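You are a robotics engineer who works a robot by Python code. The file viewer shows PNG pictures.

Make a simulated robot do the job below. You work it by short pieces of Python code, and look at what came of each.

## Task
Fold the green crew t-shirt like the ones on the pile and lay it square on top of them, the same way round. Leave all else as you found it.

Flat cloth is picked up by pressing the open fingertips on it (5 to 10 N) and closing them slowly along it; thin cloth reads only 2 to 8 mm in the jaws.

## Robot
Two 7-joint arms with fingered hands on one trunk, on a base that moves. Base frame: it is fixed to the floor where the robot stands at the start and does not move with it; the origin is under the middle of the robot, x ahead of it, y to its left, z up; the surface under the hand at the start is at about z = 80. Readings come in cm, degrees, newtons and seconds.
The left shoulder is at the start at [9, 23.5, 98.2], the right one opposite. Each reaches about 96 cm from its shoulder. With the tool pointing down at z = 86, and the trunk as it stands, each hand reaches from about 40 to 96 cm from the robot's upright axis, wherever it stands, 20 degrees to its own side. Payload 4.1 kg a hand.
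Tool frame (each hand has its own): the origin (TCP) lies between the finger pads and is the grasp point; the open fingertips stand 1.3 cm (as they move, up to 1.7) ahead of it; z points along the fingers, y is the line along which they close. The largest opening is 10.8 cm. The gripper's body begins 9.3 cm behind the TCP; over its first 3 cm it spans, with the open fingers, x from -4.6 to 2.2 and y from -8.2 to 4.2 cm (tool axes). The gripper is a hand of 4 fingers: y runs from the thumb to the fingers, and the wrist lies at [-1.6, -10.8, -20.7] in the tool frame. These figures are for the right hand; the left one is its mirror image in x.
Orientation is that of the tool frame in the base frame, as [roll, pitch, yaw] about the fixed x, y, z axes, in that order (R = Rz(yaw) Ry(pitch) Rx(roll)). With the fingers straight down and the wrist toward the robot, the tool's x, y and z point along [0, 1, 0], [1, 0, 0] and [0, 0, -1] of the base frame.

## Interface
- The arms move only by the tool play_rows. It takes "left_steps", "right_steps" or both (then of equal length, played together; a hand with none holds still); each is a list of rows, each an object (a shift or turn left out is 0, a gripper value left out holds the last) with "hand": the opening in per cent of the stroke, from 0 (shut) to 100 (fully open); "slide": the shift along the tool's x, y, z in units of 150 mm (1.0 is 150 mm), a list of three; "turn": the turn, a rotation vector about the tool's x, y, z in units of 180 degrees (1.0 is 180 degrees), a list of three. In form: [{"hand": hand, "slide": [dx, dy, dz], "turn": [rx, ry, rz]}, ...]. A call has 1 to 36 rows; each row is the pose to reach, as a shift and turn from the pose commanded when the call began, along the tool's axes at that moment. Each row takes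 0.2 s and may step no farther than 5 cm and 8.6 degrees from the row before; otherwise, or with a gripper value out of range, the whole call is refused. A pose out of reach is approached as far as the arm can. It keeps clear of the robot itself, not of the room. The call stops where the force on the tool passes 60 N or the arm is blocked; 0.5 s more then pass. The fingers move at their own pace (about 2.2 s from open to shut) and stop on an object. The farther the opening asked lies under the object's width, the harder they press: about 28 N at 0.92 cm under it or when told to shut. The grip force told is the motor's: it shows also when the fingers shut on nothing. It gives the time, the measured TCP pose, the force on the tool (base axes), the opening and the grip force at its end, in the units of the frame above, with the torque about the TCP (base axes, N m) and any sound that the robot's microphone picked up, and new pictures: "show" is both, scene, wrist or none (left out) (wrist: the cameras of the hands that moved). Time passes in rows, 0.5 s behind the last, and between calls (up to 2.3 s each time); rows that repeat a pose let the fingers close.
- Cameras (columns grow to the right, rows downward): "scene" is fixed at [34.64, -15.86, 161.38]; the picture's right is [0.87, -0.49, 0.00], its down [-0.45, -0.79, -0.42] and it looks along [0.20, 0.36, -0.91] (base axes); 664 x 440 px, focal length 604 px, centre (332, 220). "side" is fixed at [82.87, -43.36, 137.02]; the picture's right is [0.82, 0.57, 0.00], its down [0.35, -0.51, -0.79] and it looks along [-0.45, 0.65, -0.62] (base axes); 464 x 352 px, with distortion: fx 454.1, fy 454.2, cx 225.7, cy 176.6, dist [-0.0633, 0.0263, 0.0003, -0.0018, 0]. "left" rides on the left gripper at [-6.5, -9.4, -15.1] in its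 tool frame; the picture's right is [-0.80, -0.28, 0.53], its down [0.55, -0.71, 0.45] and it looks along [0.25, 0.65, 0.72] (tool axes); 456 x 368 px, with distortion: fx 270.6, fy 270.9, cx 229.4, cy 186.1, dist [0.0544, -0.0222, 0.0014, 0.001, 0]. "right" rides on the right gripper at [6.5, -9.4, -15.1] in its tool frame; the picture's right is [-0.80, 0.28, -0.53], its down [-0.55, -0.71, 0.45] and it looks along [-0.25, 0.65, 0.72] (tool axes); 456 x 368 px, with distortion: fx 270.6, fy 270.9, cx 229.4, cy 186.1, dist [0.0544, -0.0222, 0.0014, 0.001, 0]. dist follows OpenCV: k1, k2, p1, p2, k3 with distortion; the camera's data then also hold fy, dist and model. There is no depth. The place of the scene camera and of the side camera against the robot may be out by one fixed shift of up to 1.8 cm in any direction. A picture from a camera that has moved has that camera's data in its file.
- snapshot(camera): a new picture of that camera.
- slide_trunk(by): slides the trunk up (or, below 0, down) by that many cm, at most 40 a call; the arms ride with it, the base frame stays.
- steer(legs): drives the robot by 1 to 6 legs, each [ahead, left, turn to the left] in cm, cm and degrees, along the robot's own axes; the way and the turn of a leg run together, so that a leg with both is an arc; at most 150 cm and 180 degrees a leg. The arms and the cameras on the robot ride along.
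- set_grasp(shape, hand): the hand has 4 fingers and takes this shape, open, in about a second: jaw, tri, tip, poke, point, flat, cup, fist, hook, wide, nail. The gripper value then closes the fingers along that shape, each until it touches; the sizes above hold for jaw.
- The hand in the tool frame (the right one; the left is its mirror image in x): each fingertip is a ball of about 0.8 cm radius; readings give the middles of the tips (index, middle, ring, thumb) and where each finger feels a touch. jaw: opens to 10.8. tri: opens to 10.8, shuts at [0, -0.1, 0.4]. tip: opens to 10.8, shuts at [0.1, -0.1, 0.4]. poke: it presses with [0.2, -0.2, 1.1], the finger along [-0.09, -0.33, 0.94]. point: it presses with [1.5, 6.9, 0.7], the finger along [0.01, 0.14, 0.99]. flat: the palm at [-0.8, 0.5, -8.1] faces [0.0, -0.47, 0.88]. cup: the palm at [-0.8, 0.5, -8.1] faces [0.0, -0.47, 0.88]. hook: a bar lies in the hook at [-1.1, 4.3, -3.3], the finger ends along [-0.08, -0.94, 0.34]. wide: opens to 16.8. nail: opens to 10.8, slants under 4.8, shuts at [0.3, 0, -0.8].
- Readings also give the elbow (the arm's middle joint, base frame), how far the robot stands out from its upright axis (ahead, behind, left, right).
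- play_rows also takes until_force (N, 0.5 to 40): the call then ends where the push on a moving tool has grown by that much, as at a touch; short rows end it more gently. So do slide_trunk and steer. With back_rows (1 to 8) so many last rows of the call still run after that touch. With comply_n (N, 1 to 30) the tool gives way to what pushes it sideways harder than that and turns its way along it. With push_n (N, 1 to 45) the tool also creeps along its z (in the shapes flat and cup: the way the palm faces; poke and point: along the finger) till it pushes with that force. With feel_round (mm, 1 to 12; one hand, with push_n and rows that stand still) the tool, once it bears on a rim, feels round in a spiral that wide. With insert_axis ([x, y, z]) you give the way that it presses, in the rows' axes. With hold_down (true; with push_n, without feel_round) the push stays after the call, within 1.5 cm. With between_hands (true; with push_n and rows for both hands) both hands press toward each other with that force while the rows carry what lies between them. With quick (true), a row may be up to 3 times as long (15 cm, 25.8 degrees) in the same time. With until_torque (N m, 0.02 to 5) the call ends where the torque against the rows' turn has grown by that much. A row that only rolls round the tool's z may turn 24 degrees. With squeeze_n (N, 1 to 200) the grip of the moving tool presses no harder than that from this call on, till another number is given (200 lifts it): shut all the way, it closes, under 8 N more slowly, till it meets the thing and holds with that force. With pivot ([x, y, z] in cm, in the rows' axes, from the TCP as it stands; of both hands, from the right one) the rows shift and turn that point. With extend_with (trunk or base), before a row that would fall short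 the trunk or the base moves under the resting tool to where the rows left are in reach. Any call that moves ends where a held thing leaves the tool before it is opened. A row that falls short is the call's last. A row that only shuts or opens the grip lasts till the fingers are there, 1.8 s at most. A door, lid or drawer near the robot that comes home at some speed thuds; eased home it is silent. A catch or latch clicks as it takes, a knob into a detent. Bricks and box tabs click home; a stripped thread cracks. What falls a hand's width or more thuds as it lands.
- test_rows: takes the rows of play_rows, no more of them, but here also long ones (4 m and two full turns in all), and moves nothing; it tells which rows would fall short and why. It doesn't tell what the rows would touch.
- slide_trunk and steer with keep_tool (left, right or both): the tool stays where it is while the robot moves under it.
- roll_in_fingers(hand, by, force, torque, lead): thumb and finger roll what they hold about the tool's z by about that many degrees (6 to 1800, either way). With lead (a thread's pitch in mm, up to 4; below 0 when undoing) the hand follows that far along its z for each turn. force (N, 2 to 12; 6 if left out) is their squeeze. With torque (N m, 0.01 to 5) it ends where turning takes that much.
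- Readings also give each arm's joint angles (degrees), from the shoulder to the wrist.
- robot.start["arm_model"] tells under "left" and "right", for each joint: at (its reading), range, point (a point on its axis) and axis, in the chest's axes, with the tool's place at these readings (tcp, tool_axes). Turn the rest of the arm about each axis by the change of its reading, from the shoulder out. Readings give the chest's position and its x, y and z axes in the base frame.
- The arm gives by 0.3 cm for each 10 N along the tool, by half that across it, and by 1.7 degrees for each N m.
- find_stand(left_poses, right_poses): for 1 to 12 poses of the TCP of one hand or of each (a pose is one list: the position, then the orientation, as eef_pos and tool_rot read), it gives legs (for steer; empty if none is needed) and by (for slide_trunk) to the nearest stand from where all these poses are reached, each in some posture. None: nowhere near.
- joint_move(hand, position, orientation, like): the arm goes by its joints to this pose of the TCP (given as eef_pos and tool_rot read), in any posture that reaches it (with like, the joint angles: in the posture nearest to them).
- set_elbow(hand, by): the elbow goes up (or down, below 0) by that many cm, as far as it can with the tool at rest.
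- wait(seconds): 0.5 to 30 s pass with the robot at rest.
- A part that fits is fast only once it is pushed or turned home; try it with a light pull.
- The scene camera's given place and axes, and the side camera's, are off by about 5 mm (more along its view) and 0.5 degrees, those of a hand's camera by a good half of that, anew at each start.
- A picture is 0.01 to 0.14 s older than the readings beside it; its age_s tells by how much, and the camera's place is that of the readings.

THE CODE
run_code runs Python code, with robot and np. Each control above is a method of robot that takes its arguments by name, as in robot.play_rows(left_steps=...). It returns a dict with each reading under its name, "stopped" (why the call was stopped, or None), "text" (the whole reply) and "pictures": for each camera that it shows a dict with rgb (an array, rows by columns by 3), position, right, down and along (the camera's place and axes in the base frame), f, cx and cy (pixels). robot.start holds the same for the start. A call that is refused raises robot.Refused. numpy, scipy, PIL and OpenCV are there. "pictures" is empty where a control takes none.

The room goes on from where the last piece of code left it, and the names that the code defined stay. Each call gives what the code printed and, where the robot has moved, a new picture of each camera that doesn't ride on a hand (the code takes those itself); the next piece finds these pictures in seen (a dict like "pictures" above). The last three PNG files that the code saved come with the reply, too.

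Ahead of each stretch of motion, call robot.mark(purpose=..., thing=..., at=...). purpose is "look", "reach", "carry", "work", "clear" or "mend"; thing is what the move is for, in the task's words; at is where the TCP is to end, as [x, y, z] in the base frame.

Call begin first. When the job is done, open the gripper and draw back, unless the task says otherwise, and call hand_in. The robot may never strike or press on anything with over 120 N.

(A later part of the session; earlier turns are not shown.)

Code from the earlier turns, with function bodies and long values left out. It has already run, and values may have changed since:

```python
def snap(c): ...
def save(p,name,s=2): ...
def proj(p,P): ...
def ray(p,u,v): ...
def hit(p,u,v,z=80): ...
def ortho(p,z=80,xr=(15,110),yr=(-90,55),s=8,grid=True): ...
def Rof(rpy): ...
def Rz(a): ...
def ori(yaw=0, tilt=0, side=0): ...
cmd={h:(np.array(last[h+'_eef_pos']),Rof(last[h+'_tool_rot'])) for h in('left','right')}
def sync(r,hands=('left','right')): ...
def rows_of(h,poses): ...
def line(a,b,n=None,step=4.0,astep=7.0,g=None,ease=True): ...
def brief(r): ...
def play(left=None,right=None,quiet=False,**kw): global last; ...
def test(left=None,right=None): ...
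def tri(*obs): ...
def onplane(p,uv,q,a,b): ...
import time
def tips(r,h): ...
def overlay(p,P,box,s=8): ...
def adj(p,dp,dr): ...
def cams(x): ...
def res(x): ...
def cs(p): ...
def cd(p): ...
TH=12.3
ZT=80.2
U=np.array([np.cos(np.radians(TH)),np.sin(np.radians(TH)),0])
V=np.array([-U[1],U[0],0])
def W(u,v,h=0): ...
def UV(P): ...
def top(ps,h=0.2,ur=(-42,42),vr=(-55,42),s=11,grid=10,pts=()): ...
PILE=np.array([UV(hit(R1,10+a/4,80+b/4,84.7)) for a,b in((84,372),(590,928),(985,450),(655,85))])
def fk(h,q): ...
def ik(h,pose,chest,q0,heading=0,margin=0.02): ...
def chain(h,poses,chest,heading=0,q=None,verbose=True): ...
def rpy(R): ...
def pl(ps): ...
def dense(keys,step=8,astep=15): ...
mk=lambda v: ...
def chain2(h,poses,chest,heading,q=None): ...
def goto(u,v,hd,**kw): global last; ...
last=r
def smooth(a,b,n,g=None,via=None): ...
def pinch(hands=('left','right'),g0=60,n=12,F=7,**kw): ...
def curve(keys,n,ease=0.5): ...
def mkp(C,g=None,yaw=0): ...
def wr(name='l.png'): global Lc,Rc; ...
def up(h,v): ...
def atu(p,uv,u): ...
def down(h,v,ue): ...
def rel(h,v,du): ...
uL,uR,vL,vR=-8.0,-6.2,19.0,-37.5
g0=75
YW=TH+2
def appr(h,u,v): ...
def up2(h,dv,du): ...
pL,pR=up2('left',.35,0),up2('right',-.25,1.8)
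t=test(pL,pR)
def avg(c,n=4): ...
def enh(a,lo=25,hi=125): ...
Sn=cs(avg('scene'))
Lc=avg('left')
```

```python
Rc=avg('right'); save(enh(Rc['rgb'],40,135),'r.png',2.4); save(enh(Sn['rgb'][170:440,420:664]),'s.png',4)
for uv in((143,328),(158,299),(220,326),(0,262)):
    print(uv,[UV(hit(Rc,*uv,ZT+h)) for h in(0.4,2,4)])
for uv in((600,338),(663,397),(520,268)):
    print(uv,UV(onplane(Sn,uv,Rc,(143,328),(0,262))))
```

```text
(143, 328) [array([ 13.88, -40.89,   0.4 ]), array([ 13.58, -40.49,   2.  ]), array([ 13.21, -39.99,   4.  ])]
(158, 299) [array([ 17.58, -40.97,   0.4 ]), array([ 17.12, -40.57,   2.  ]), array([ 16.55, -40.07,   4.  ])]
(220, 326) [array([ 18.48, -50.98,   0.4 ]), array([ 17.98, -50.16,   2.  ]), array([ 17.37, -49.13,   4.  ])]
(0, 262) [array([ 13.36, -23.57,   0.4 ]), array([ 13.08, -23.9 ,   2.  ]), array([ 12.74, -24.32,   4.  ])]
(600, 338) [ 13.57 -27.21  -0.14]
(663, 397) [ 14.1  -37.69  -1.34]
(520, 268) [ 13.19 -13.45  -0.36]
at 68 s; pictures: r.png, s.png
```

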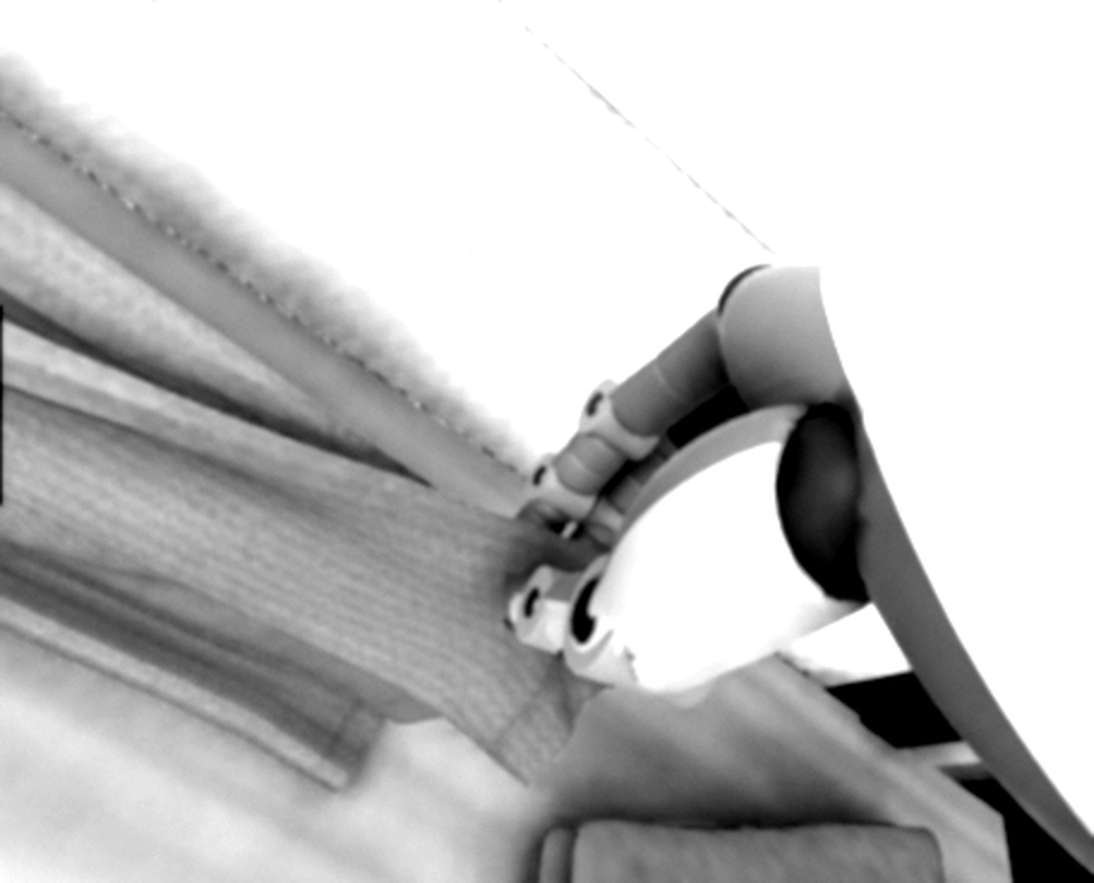

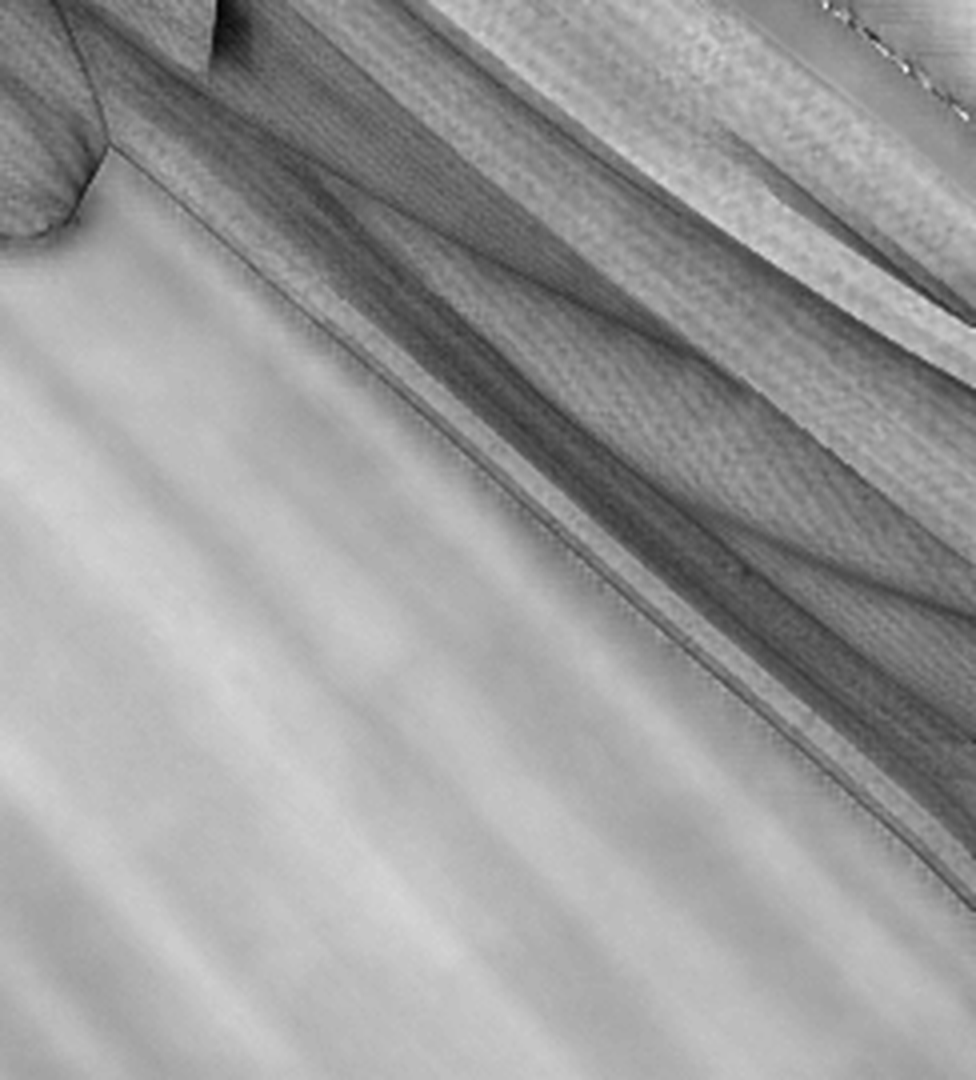

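```python
def dn2(h,dv,du,dh):
    a=UV(cmd[h][0]); v=a[1]+dv
    top_=np.array([a[0]+1.5,v,a[2]+dh,0]); a4=np.r_[a,0]
    C=[a4+(top_-a4)*s for s in(.3,.7,1,1,1)]
    C+=list(curve([top_,[13.3+du*.85,v,22,0],[7+du,v,13.6,2],[2.8+du,v,8.4,5],[-1.5+du,v,4.8,8],[-4.6+du,v,2.8,10]],24,0.45))
    return mkp(C,0,yaw=1.5)
pL,pR=dn2('left',.25,0,2.4),dn2('right',-.2,1.8,1.3)
t=test(pL,pR); print(t)
if t.startswith('every'):
    r=play(pL,pR); print(r['left_fingertips'],r['right_fingertips'])
    wr(); save(snap('side'),'d.png',2.5); Sn=cs(avg('scene')); save(top([Sn],h=1,s=10,grid=5),'b.png',1)
```

```text
every row is in reach
left fingertips at the last pose, as now bent (base frame): [[47.6, 25.2, 82.3], [47.2, 26.9, 82.4], [46.3, 28.6, 82.6], [45.4, 25.5, 82.2]]
right fingertips at the last pose, as now bent (base frame): [[61.3, -29.1, 82.5], [61.9, -30.8, 82.4], [61.6, -32.7, 82.8], [59.8, -30.3, 82.4]]
t 73.8 stopped: None
left [46.38, 25.87, 82.76] [169.9, 0.2, 104.2] F [0.8, -1.4, 0.5] w 0.32 g 10.8 J [24.5, 73.5, -44.8, 134.7, 20.3, -67.9, 75.1] elb [4.67, 44.24, 100.86]
right [60.48, -30.27, 82.8] [170.4, -0.2, 103.7] F [0.0, 2.7, -0.8] w 0.65 g 11.2 J [52.5, 73.3, -55.9, 121.9, -140.0, 64.3, -111.6] elb [37.61, -66.94, 108.04]
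[[-0.94, 0.99, 0.57], [0.84, 1.12, 0.4], [2.72, 0.59, 0.21], [-0.14, -1.02, 0.33]] [[0.88, 1.05, 0.39], [-1.0, 1.15, 0.49], [-2.68, 0.53, 0.04], [0.11, -0.8, 0.18]]
at 74 s; pictures: scene, side, l.png, d.png, b.png
```

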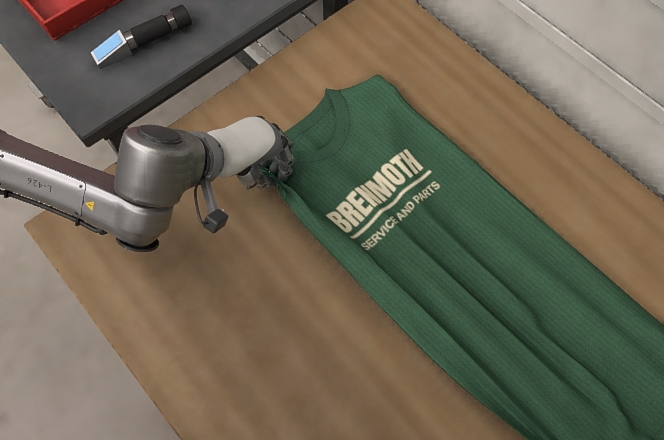

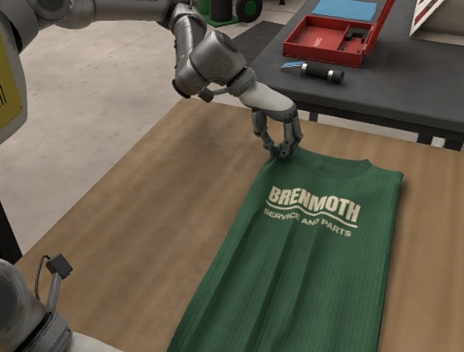

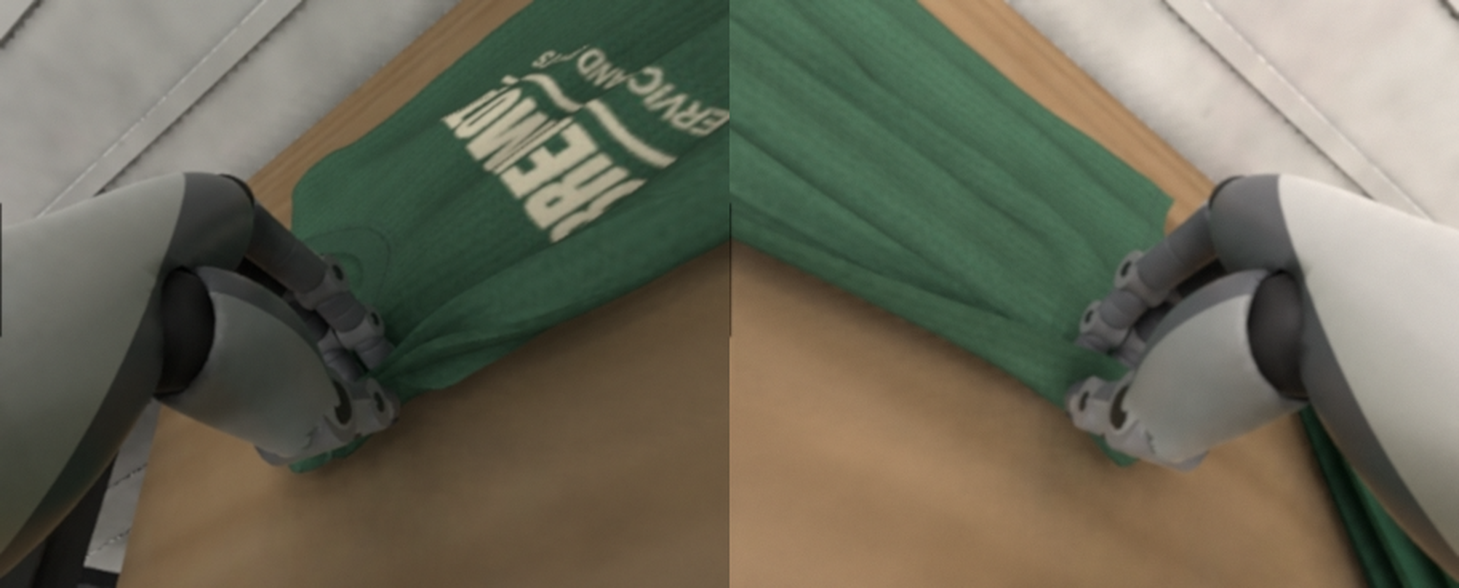

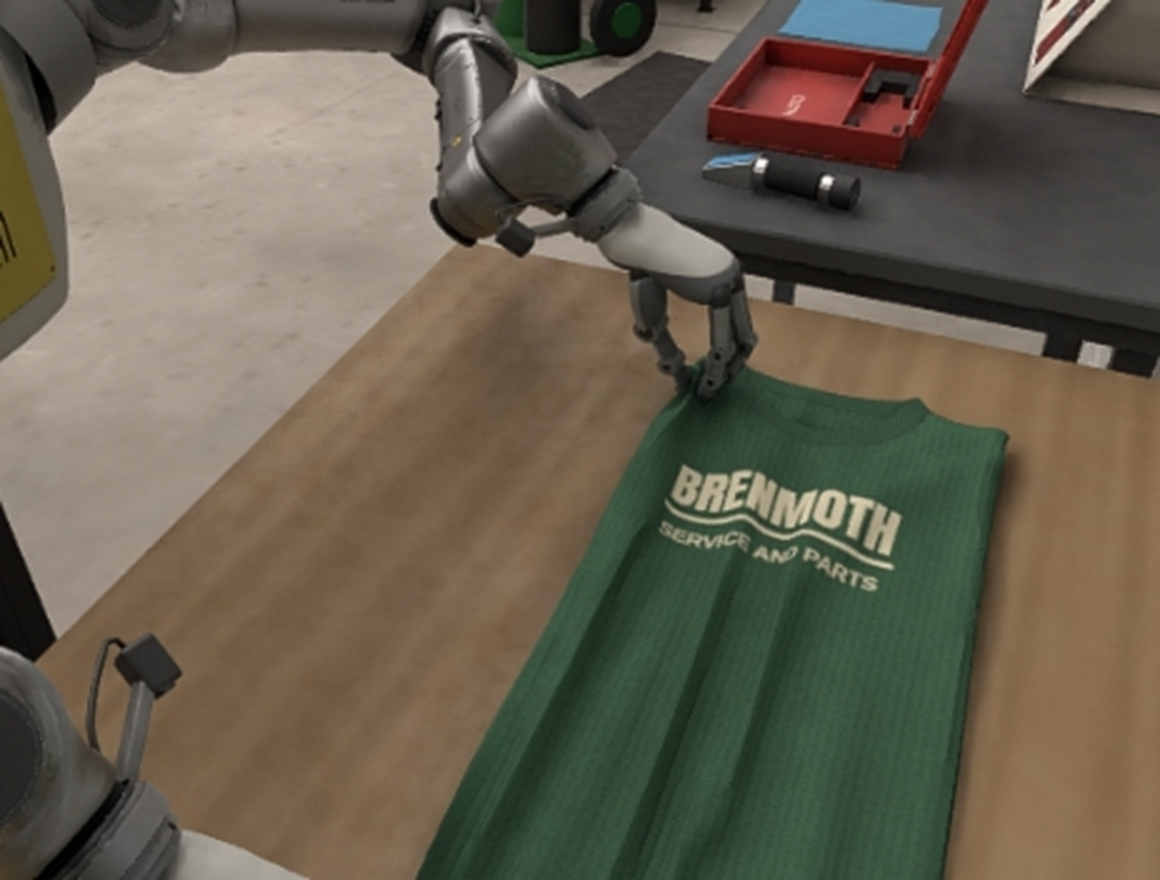

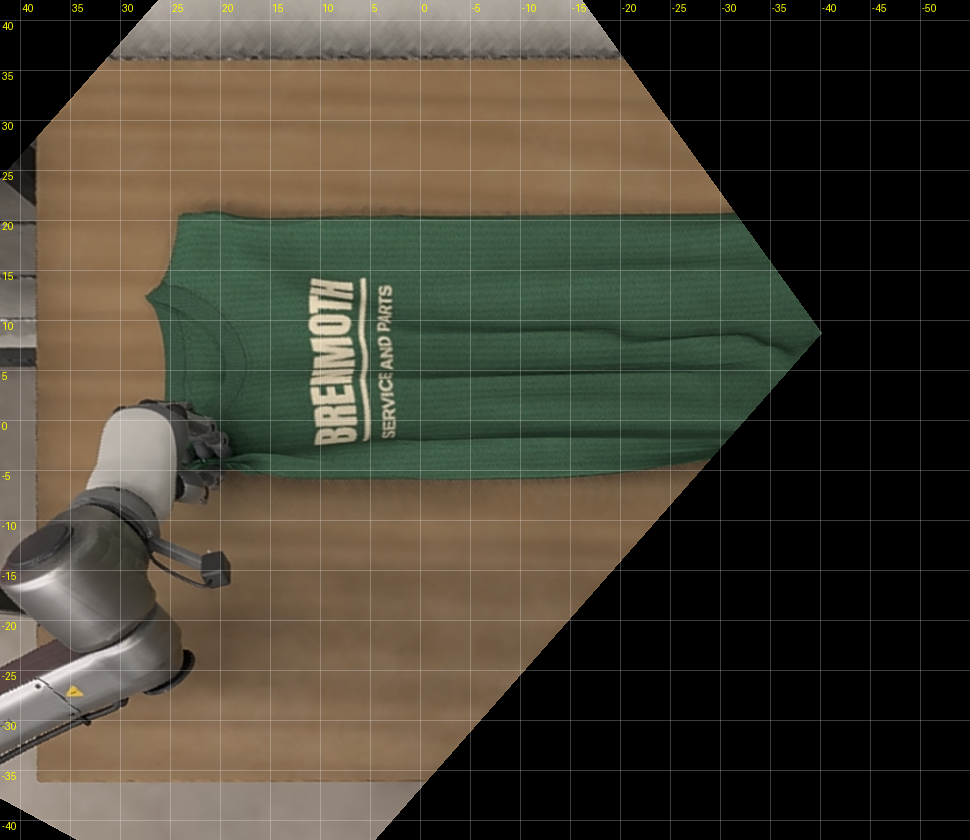

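```python
def shift(h,du,dv,dh,n,g=0):
    p,R=cmd[h]; return smooth((p,R),(p+du*U+dv*V+[0,0,dh],R),n,g)
r=play(shift('left',-2.4,0,-.2,5),shift('right',-2.8,0,-.2,5))
wr(); save(snap('side'),'d.png',2.5); Sn=cs(avg('scene')); save(top([Sn],h=1,s=10,grid=5),'b.png',1)
```

```text
t 75.5 stopped: None
left [44.15, 25.34, 82.54] [170.0, 0.2, 104.2] F [1.2, -0.6, 0.4] w 0.32 g 11.2 J [21.0, 75.2, -44.1, 138.1, 18.1, -68.3, 76.8] elb [3.05, 44.54, 100.69]
right [57.89, -30.83, 82.54] [170.4, -0.2, 103.7] F [-0.1, 1.1, -0.5] w 0.6 g 11.2 J [50.8, 75.0, -55.6, 126.9, -141.7, 66.1, -108.6] elb [36.58, -67.4, 108.27]
at 75 s; pictures: scene, side, l.png, d.png, b.png
```

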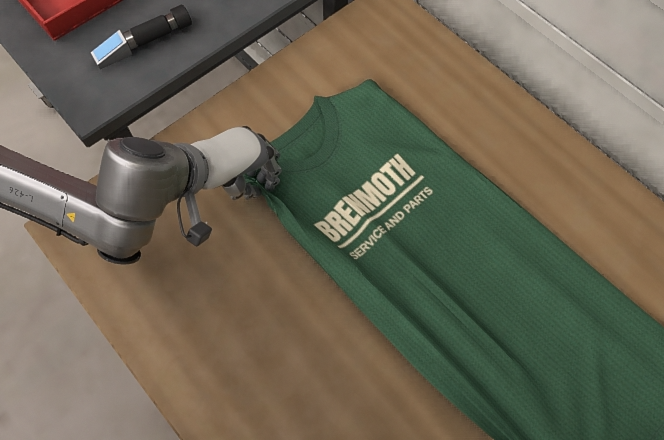

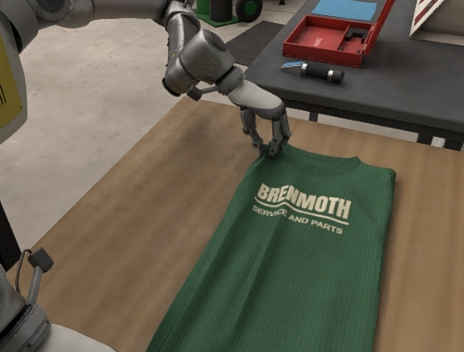

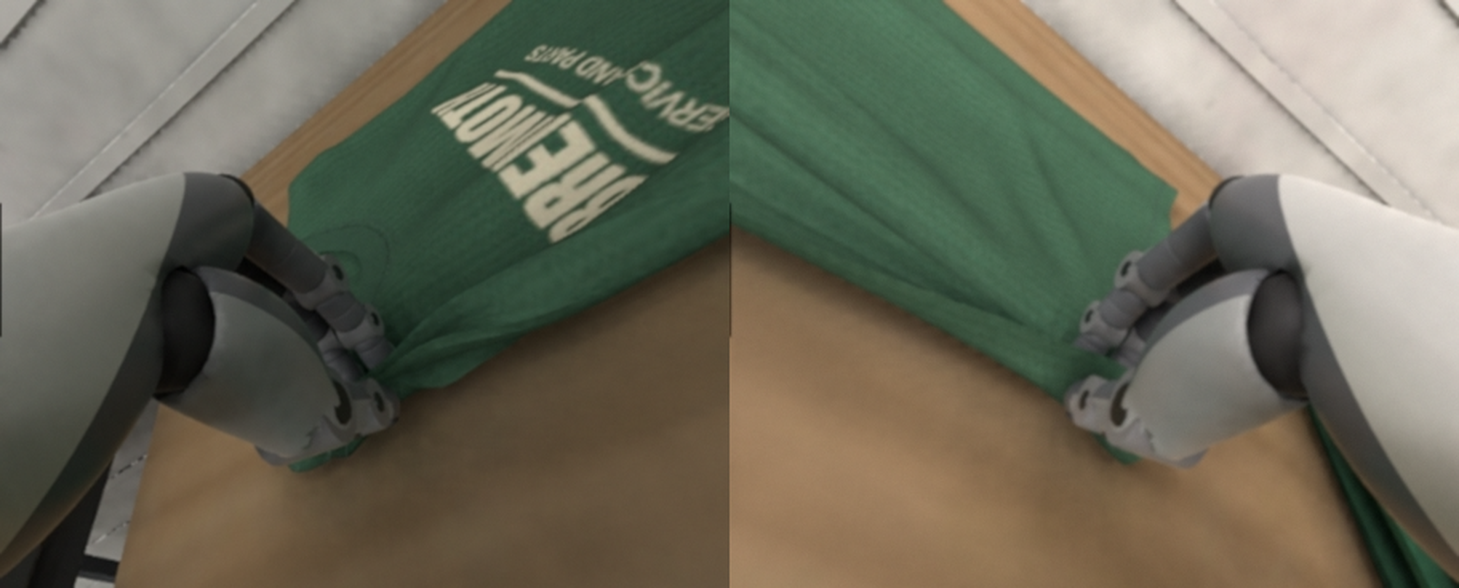

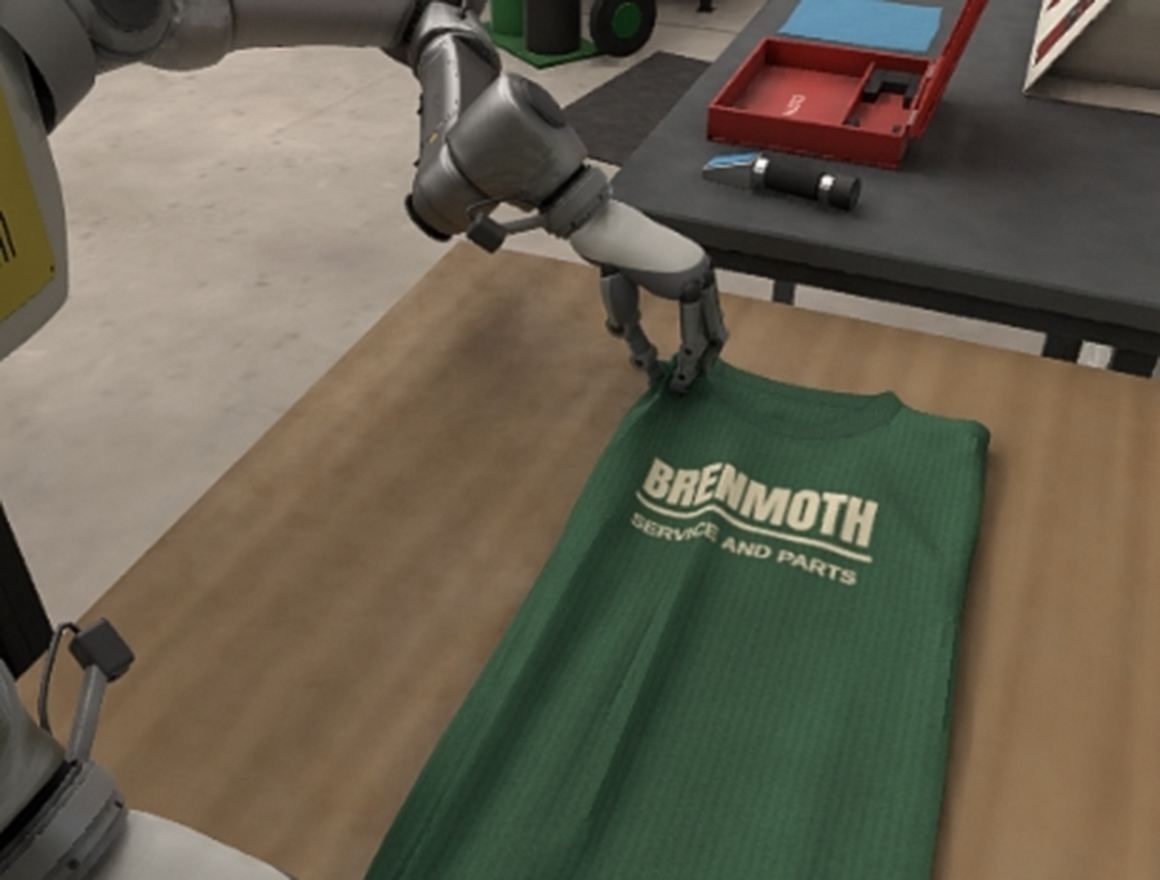

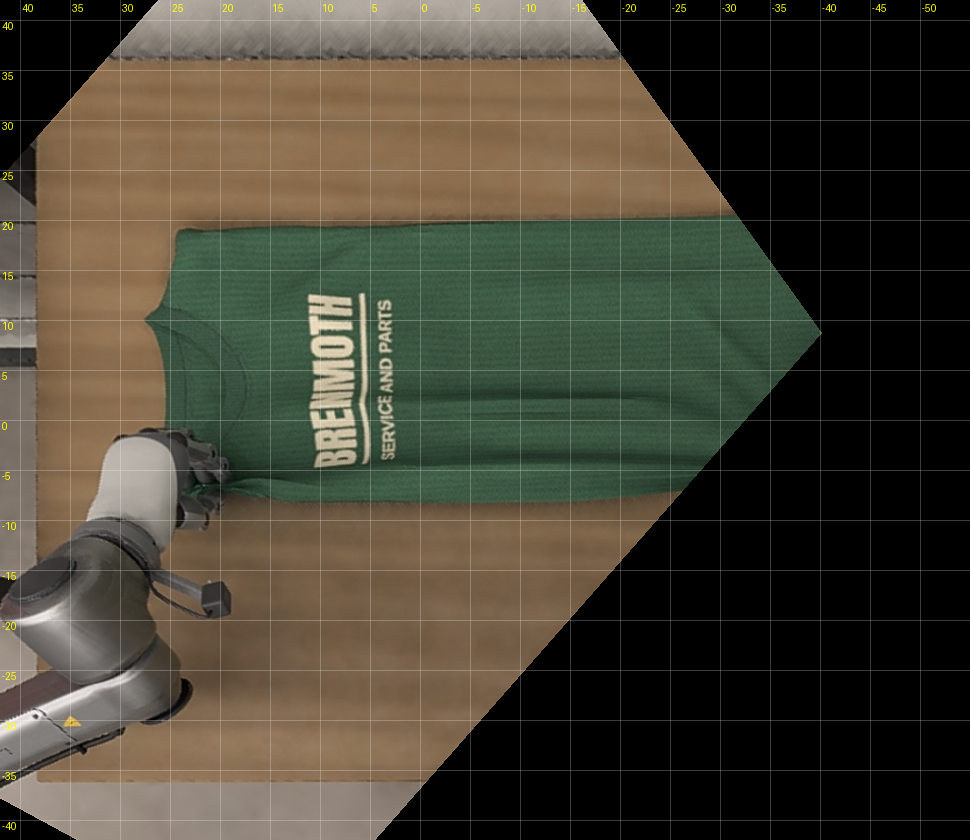

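```python
PA=np.radians(-69.3); ax=np.array([np.cos(PA),np.sin(PA)]); lf=np.array([-ax[1],ax[0]])
P0=np.array([3.85,-56.75])   # middle of the pile's fold edge
def PP(s,w,h): q=P0+ax*s+lf*w; return W(q[0],q[1],4.7+h)
print([((p[:2]-P0)@ax,(p[:2]-P0)@lf) for p in PILE])
def segd(a,b,c,d):
    s=np.linspace(0,1,9)[:,None]; A=a+(b-a)*s; B=c+(d-c)*s
    return np.min(np.linalg.norm(A[:,None]-B[None],axis=2))
def body(h,q,chest,hd):
    t,R,p,_=fk(h,q); f=lambda x:Rz(hd).apply(x)+chest
    return [f(p[1]),f(p[3]),f(p[4]+ (p[5]-p[4])@_[4]*_[4]),f(p[5]),f(t)]
def clear(qL,qR,chest,hd):
    a=body('left',qL,chest,hd); b=body('right',qR,chest,hd)
    return min(segd(a[i],a[i+1],b[j],b[j+1]) for i in range(4) for j in range(4))
def chestof(u,v,hd,z): c=W(u,v)+Rz(TH+hd).apply([.6,0,0]); c[2]=z; return c
def evalst(u,v,hd,z,PLs,PRs,qL,qR,verbose=False):
    c=chestof(u,v,hd,z); E=0;ML=MR=99;C=99
    for a,b in zip(PLs,PRs):
        qL,e1,m1,el=ik('left',a,c,qL,TH+hd,0.05); qR,e2,m2,er=ik('right',b,c,qR,TH+hd,0.05)
        cl=clear(qL,qR,c,TH+hd); E=max(E,e1,e2);ML=min(ML,m1);MR=min(MR,m2);C=min(C,cl)
        if verbose: print(np.round(qL),np.round(qR),round(e1,1),round(e2,1),round(cl),np.round(UV(el)),np.round(UV(er)))
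    return round(float(E),1),round(float(ML)),round(float(MR)),round(float(C))
qL0=np.array([45,60,-50,100,45,-70,90.]); qR0=np.array([65,60,-55,90,55,-65,0.])
A_L=[(W(-5,-9,h),ori(TH+90)) for h in(1.5,20)]; A_R=[(W(15.6,-9,h),ori(TH+90)) for h in(1.5,20)]
t0=time.time()
for u,v,hd in((-60,-25,15),(-60,-35,25),(-60,-35,40),(-60,-48,30),(-60,-48,45),(-60,-58,40)):
    for z in(111,125,138):
        print(u,v,hd,z,evalst(u,v,hd,z,A_L,A_R,qL0,qR0))
B=[(38,37,0),(25,20,0),(12,7,8),(2.6,3.5,15)]
B_L=[(PP(s,10.3,h),ori(TH-69.3,t)) for s,h,t in B]; B_R=[(PP(s,-10.3,h),ori(TH-69.3,t)) for s,h,t in B]
qL1=np.array([60,50,-50,80,60,-70,0.]); qR1=np.array([50,70,-55,110,55,-65,90.])
for u,v,hd in((-60,-35,-25),(-60,-48,-15),(-60,-48,-30),(-60,-60,-10),(-60,-60,-25),(-60,-70,-10)):
    for z in(125,138):
        print('B',u,v,hd,z,evalst(u,v,hd,z,B_L,B_R,qL1,qR1))
print(time.time()-t0)
```

```text
[(np.float64(0.6156417488598802), np.float64(13.374369247367092)), (np.float64(-0.3427459780050724), np.float64(-13.492297644984893)), (np.float64(32.498967785464316), np.float64(-13.577633757770519)), (np.float64(33.01147994849984), np.float64(14.453117412356278))]
-60 -25 15 111 (0.4, 1, 41, 13)
-60 -25 15 125 (0.5, 1, 39, 12)
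-60 -25 15 138 (3.3, 1, 19, 13)
-60 -35 25 111 (0.0, 9, 43, 14)
-60 -35 25 125 (0.0, 11, 41, 13)
-60 -35 25 138 (3.4, 1, 19, 13)
-60 -35 40 111 (0.0, 21, 46, 16)
-60 -35 40 125 (0.0, 17, 54, 15)
-60 -35 40 138 (0.1, 1, 39, 15)
-60 -48 30 111 (0.1, 23, 23, 13)
-60 -48 30 125 (2.8, 18, 19, 13)
-60 -48 30 138 (7.3, 4, 19, 13)
-60 -48 45 111 (0.0, 24, 46, 16)
-60 -48 45 125 (0.0, 20, 48, 15)
-60 -48 45 138 (2.6, 2, 19, 15)
-60 -58 40 111 (1.9, 25, 19, 12)
-60 -58 40 125 (4.6, 26, 19, 13)
-60 -58 40 138 (9.0, 15, 19, 13)
B -60 -35 -25 125 (14.5, 1, 14, 12)
B -60 -35 -25 138 (13.8, 19, 17, 12)
B -60 -48 -15 125 (11.3, 1, 2, 12)
B -60 -48 -15 138 (10.5, 19, 1, 13)
B -60 -48 -30 125 (13.4, 1, 15, 12)
B -60 -48 -30 138 (8.8, 1, 9, 14)
B -60 -60 -10 125 (7.9, 19, 1, 12)
B -60 -60 -10 138 (7.0, 19, 7, 13)
B -60 -60 -25 125 (12.6, 1, 5, 11)
B -60 -60 -25 138 (8.0, 1, 1, 12)
B -60 -70 -10 125 (8.3, 1, 6, 9)
B -60 -70 -10 138 (4.0, 1, 1, 11)
10.9425208568573
at 75 s; pictures: none, as the robot has not moved
```

```python
print(evalst(-60,-60,-10,130,B_L,B_R,qL1,qR1,True))
print(evalst(-56,-70,-25,130,B_L,B_R,qL1,qR1,True))
print(evalst(-60,-40,40,118,A_L,A_R,qL0,qR0,True))
r=robot.find_stand(left_poses=pl(B_L),right_poses=pl(B_R)); print(r['text'])
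r=robot.find_stand(left_poses=pl(A_L),right_poses=pl(A_R)); print(r['text'])
```

```text
[ 99.   5. -56.  21.  91. -59. -25.] [ 108.   52. -101.   95.   81.  -91.  121.] 7.4 0.0 13 [-13. -57.  57.] [ -26. -105.   67.]
[ 82.  13. -55.  34.  87. -60. -29.] [  99.   38. -106.  105.   75.  -89.  147.] 0.0 0.0 15 [-10. -49.  47.] [-20. -99.  60.]
[ 54.  32. -50.  71.  78. -49. -25.] [  91.   14. -111.   97.   72.  -95.  165.] 0.0 0.0 16 [-13. -31.  34.] [-16. -87.  50.]
[ 40.  39. -39.  81.  82. -46. -36.] [  91.   -4. -115.   84.   78. -100.  170.] 0.0 0.0 15 [-19. -23.  29.] [-18. -75.  46.]
(7.4, 19, 2, 13)
[ 83.  43. -53.  63.  88. -71.  -9.] [ 117.   24. -100.   87.   90.  -89.  126.] 0.0 0.0 17 [  1. -55.  54.] [ -25. -106.   70.]
[ 59.  59. -54.  91.  83. -56.  -4.] [ 110.    8. -105.   92.   86.  -85.  148.] 0.0 0.0 17 [ -2. -40.  45.] [-20. -99.  62.]
[ 31.  67. -43. 100.  83. -38. -18.] [  96.  -16. -107.   76.   76.  -97.  158.] 0.0 0.0 17 [-11. -28.  38.] [-20. -87.  47.]
[  7.  63. -16. 100.  93. -42. -41.] [  76.  -22.  -99.   73.   52. -114.  156.] 0.0 4.7 20 [-19. -24.  32.] [-23. -85.  37.]
(4.7, 44, 1, 17)
[  88.    3. -100.   78.   68.  -94.  147.] [ 54.  43. -48.  70.  80. -56. -24.] 0.0 0.0 16 [-33.  -1.  35.] [ -2. -48.  25.]
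[ 117.   10. -104.   87.   95.  -87.  143.] [ 69.  53. -51.  79.  90. -65. -14.] 0.0 0.0 16 [-34.  -4.  54.] [  0. -49.  36.]
(0.0, 21, 50, 16)
legs: [[22.5, -45.0, 0.0], [0.0, 0.0, -15.0]]
by: 20.0
legs: [[15.0, 0.0, 0.0]]
by: 0.0
at 75 s; pictures: scene, side
```

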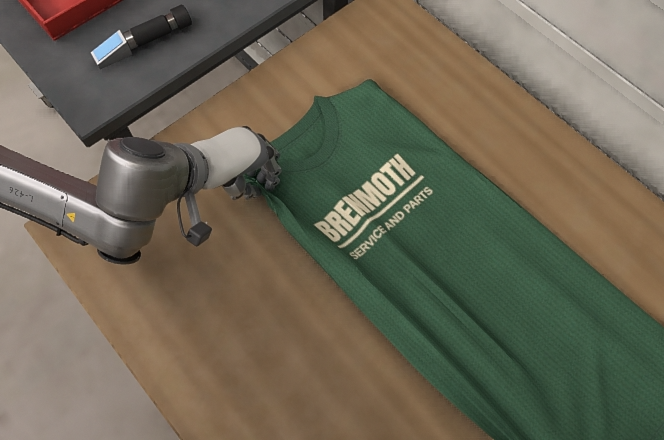

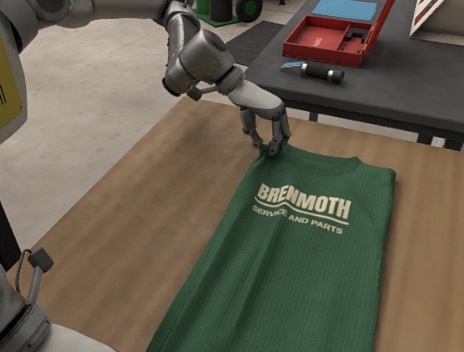

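```python
B=[(37,35,0,15),(25,20,0,10),(12,7,4,3),(2.6,3.5,8,0)]
B_L=[(PP(s,10.3,h),ori(TH-69.3,t,sd)) for s,h,t,sd in B]; B_R=[(PP(s,-10.3,h),ori(TH-69.3,t,0)) for s,h,t,sd in B]
qL1=np.array([83,43,-53,63,88,-71,-9.]); qR1=np.array([100,40,-100,90,85,-89,126.])
for u in(-56,-52):
  for v in(-46,-54):
    for hd in(-15,-28,-40):
        print(u,v,hd,[(z,evalst(u,v,hd,z,B_L,B_R,qL1,qR1)) for z in(120,130,140)])
```

```text
-56 -46 -15 [(120, (7.5, 19, 1, 10)), (130, (6.3, 19, 2, 10)), (140, (6.1, 19, 1, 10))]
-56 -46 -28 [(120, (16.3, 1, 8, 10)), (130, (13.8, 1, 12, 11)), (140, (1.4, 19, 10, 11))]
-56 -46 -40 [(120, (0.0, 27, 17, 11)), (130, (0.0, 36, 13, 12)), (140, (0.0, 49, 8, 12))]
-56 -54 -15 [(120, (13.8, 1, 1, 10)), (130, (11.3, 1, 1, 10)), (140, (7.6, 1, 5, 10))]
-56 -54 -28 [(120, (0.0, 31, 7, 12)), (130, (0.0, 40, 10, 12)), (140, (0.0, 49, 7, 12))]
-56 -54 -40 [(120, (0.0, 25, 7, 12)), (130, (0.0, 34, 2, 12)), (140, (1.5, 47, 1, 12))]
-52 -46 -15 [(120, (15.4, 1, 1, 11)), (130, (12.9, 1, 1, 11)), (140, (9.1, 1, 1, 11))]
-52 -46 -28 [(120, (0.7, 20, 2, 11)), (130, (0.0, 36, 5, 12)), (140, (0.0, 38, 10, 12))]
-52 -46 -40 [(120, (0.0, 21, 10, 12)), (130, (0.0, 31, 14, 13)), (140, (0.0, 44, 9, 13))]
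-52 -54 -15 [(120, (2.0, 20, 1, 11)), (130, (0.7, 30, 1, 12)), (140, (0.0, 29, 4, 12))]
-52 -54 -28 [(120, (0.0, 24, 1, 12)), (130, (0.0, 33, 3, 12)), (140, (0.0, 45, 5, 12))]
-52 -54 -40 [(120, (0.0, 20, 8, 13)), (130, (0.0, 30, 5, 13)), (140, (0.0, 42, 1, 13))]
at 75 s; pictures: none, as the robot has not moved
```

```python
def rel2(h,du):
    u,v,z=UV(cmd[h][0])
    k=[(u,v,z,10,12),(u-.2,v,z+.1,9,24),(u-.5,v,z+.3,7,34),(u-du*.55,v,z+.6,4,42),(u-du*.9,v,z+1.3,2,46),(u-du,v,z+2.8,0,50),(u-du*.8,v,z+5,0,55)]
    return [(W(*c[:3]),ori(TH+1.5,c[3]),c[4]) for c in k]
pL=rel2('left',2.0); pR=rel2('right',2.8)
pL+=smooth(pL[-1],(W(-2,17,17),ori(TH+8)),6,70); pR+=smooth(pR[-1],(W(-2,-37,17),ori(TH+1.5)),6,70)
t=test(pL,pR); print(t)
if t.startswith('every'):
    robot.mark(purpose='clear',thing='green t-shirt, near fold',at=[float(a) for a in pL[-1][0]])
    r=play(pL,pR)
    wr(); Sn=cs(avg('scene')); Dn=cd(avg('side')); save(top([Sn],h=1.3,s=10,grid=5),'b.png',1); save(top([Rc],h=1.3,ur=(-30,35),vr=(-55,10),s=13,grid=5),'a.png',1)
```

```text
every row is in reach
left fingertips at the last pose, as now bent (base frame): [[50.8, 23.0, 96.4], [50.2, 24.7, 96.4], [49.2, 26.2, 96.6], [48.7, 23.1, 96.6]]
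right fingertips at the last pose, as now bent (base frame): [[62.0, -28.2, 96.5], [62.5, -30.0, 96.4], [62.3, -31.8, 96.9], [60.3, -29.4, 96.7]]
t 79.8 stopped: None
left [49.67, 23.49, 96.77] [-179.9, 0.2, 110.7] F [0.0, -0.1, -0.8] w 7.73 g 0.1 J [52.1, 72.6, -41.2, 133.0, 55.5, -90.2, 75.0] elb [14.25, 43.67, 108.67]
right [61.0, -29.21, 96.72] [179.9, 0.2, 103.9] F [-0.2, -0.3, 0.1] w 7.73 g 0.1 J [68.6, 74.6, -51.0, 113.3, -111.7, 76.8, -126.3] elb [39.78, -64.87, 115.08]
at 80 s; pictures: scene, side, l.png, b.png, a.png
```

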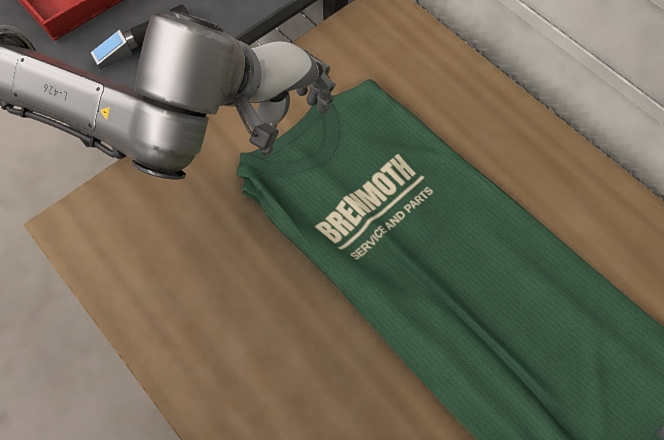

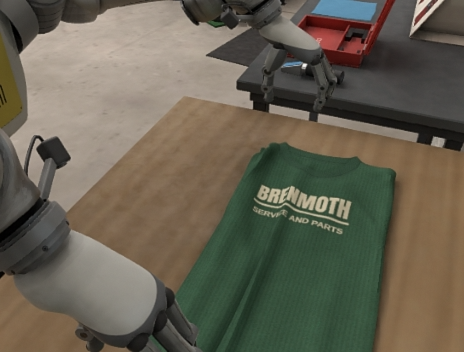

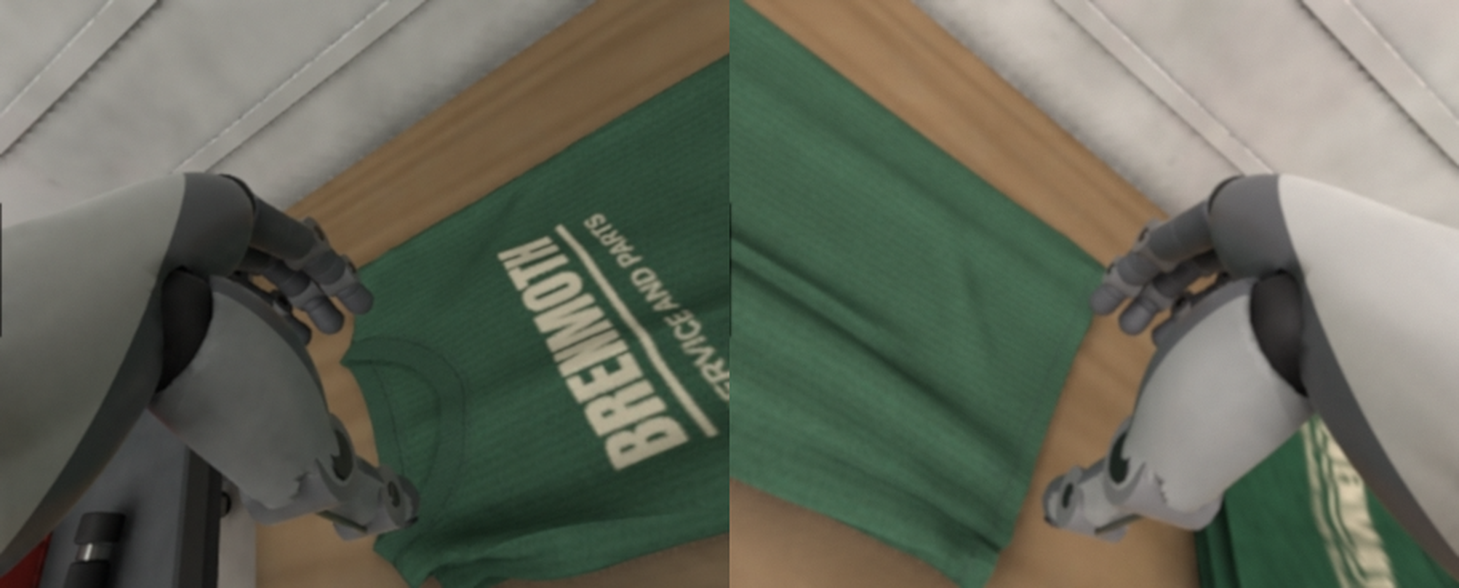

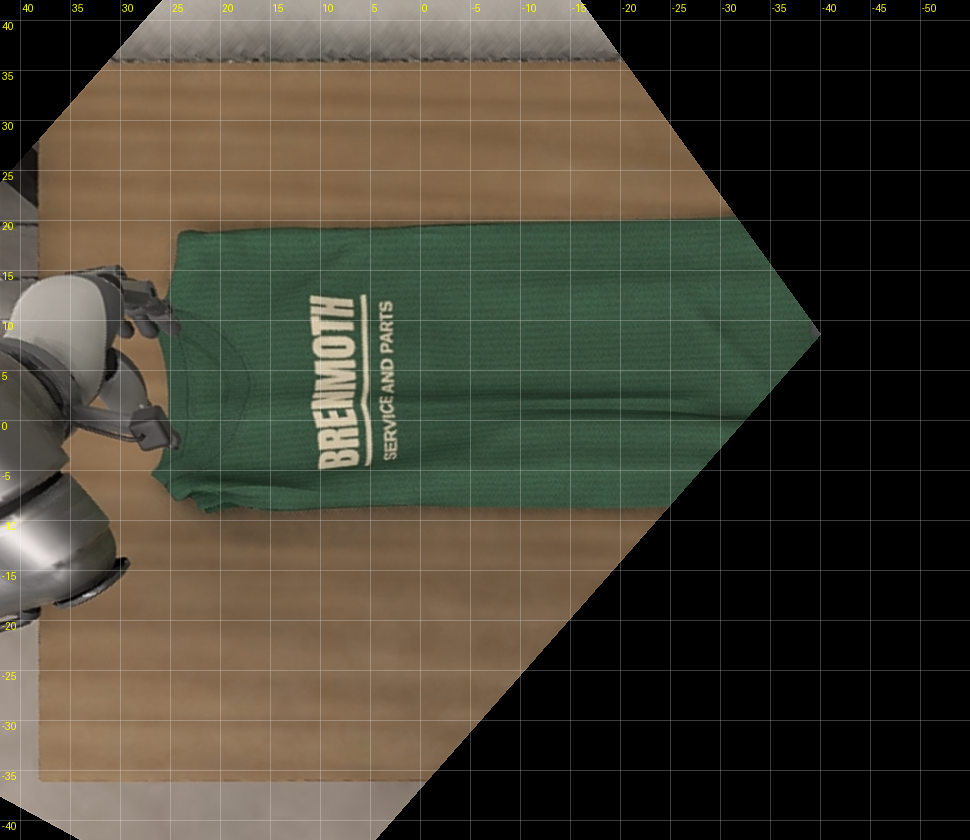

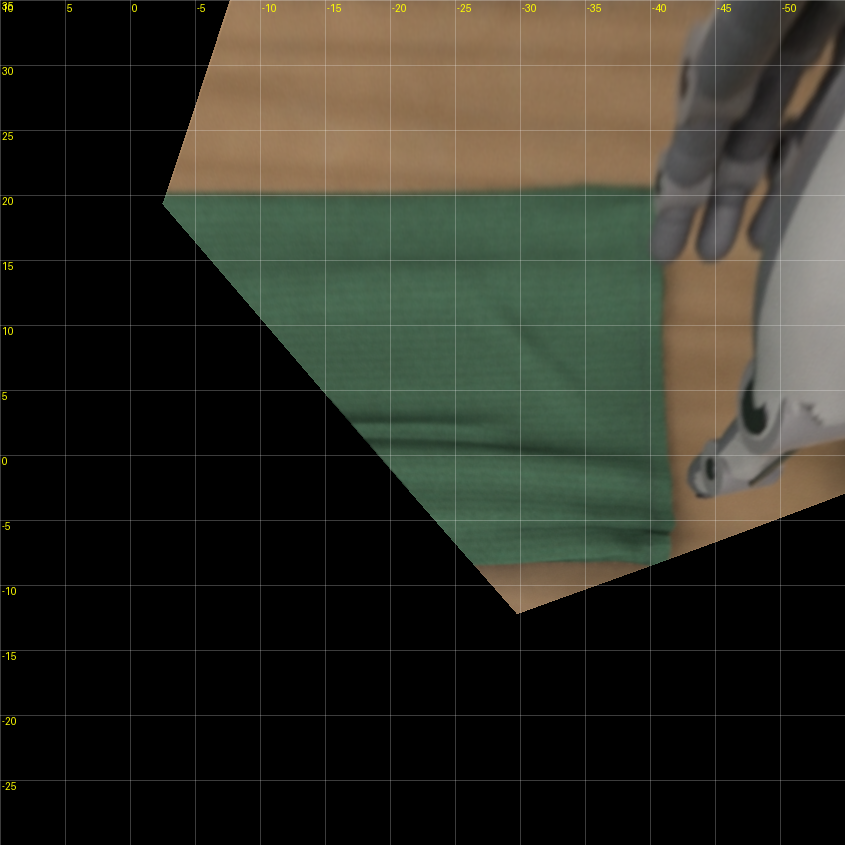

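```python
save(np.clip(Sn['rgb'][70:290,215:455]*1.7,0,255).astype('u1'),'s.png',4.5)
save(np.clip(Dn['rgb'][125:352,160:410]*1.7,0,255).astype('u1'),'d.png',4.5)
Lc=avg('left'); save(np.clip(Lc['rgb'][150:368,190:456]*2.2,0,255).astype('u1'),'l.png',4)
```

```text
at 80 s; pictures: s.png, d.png, l.png
```

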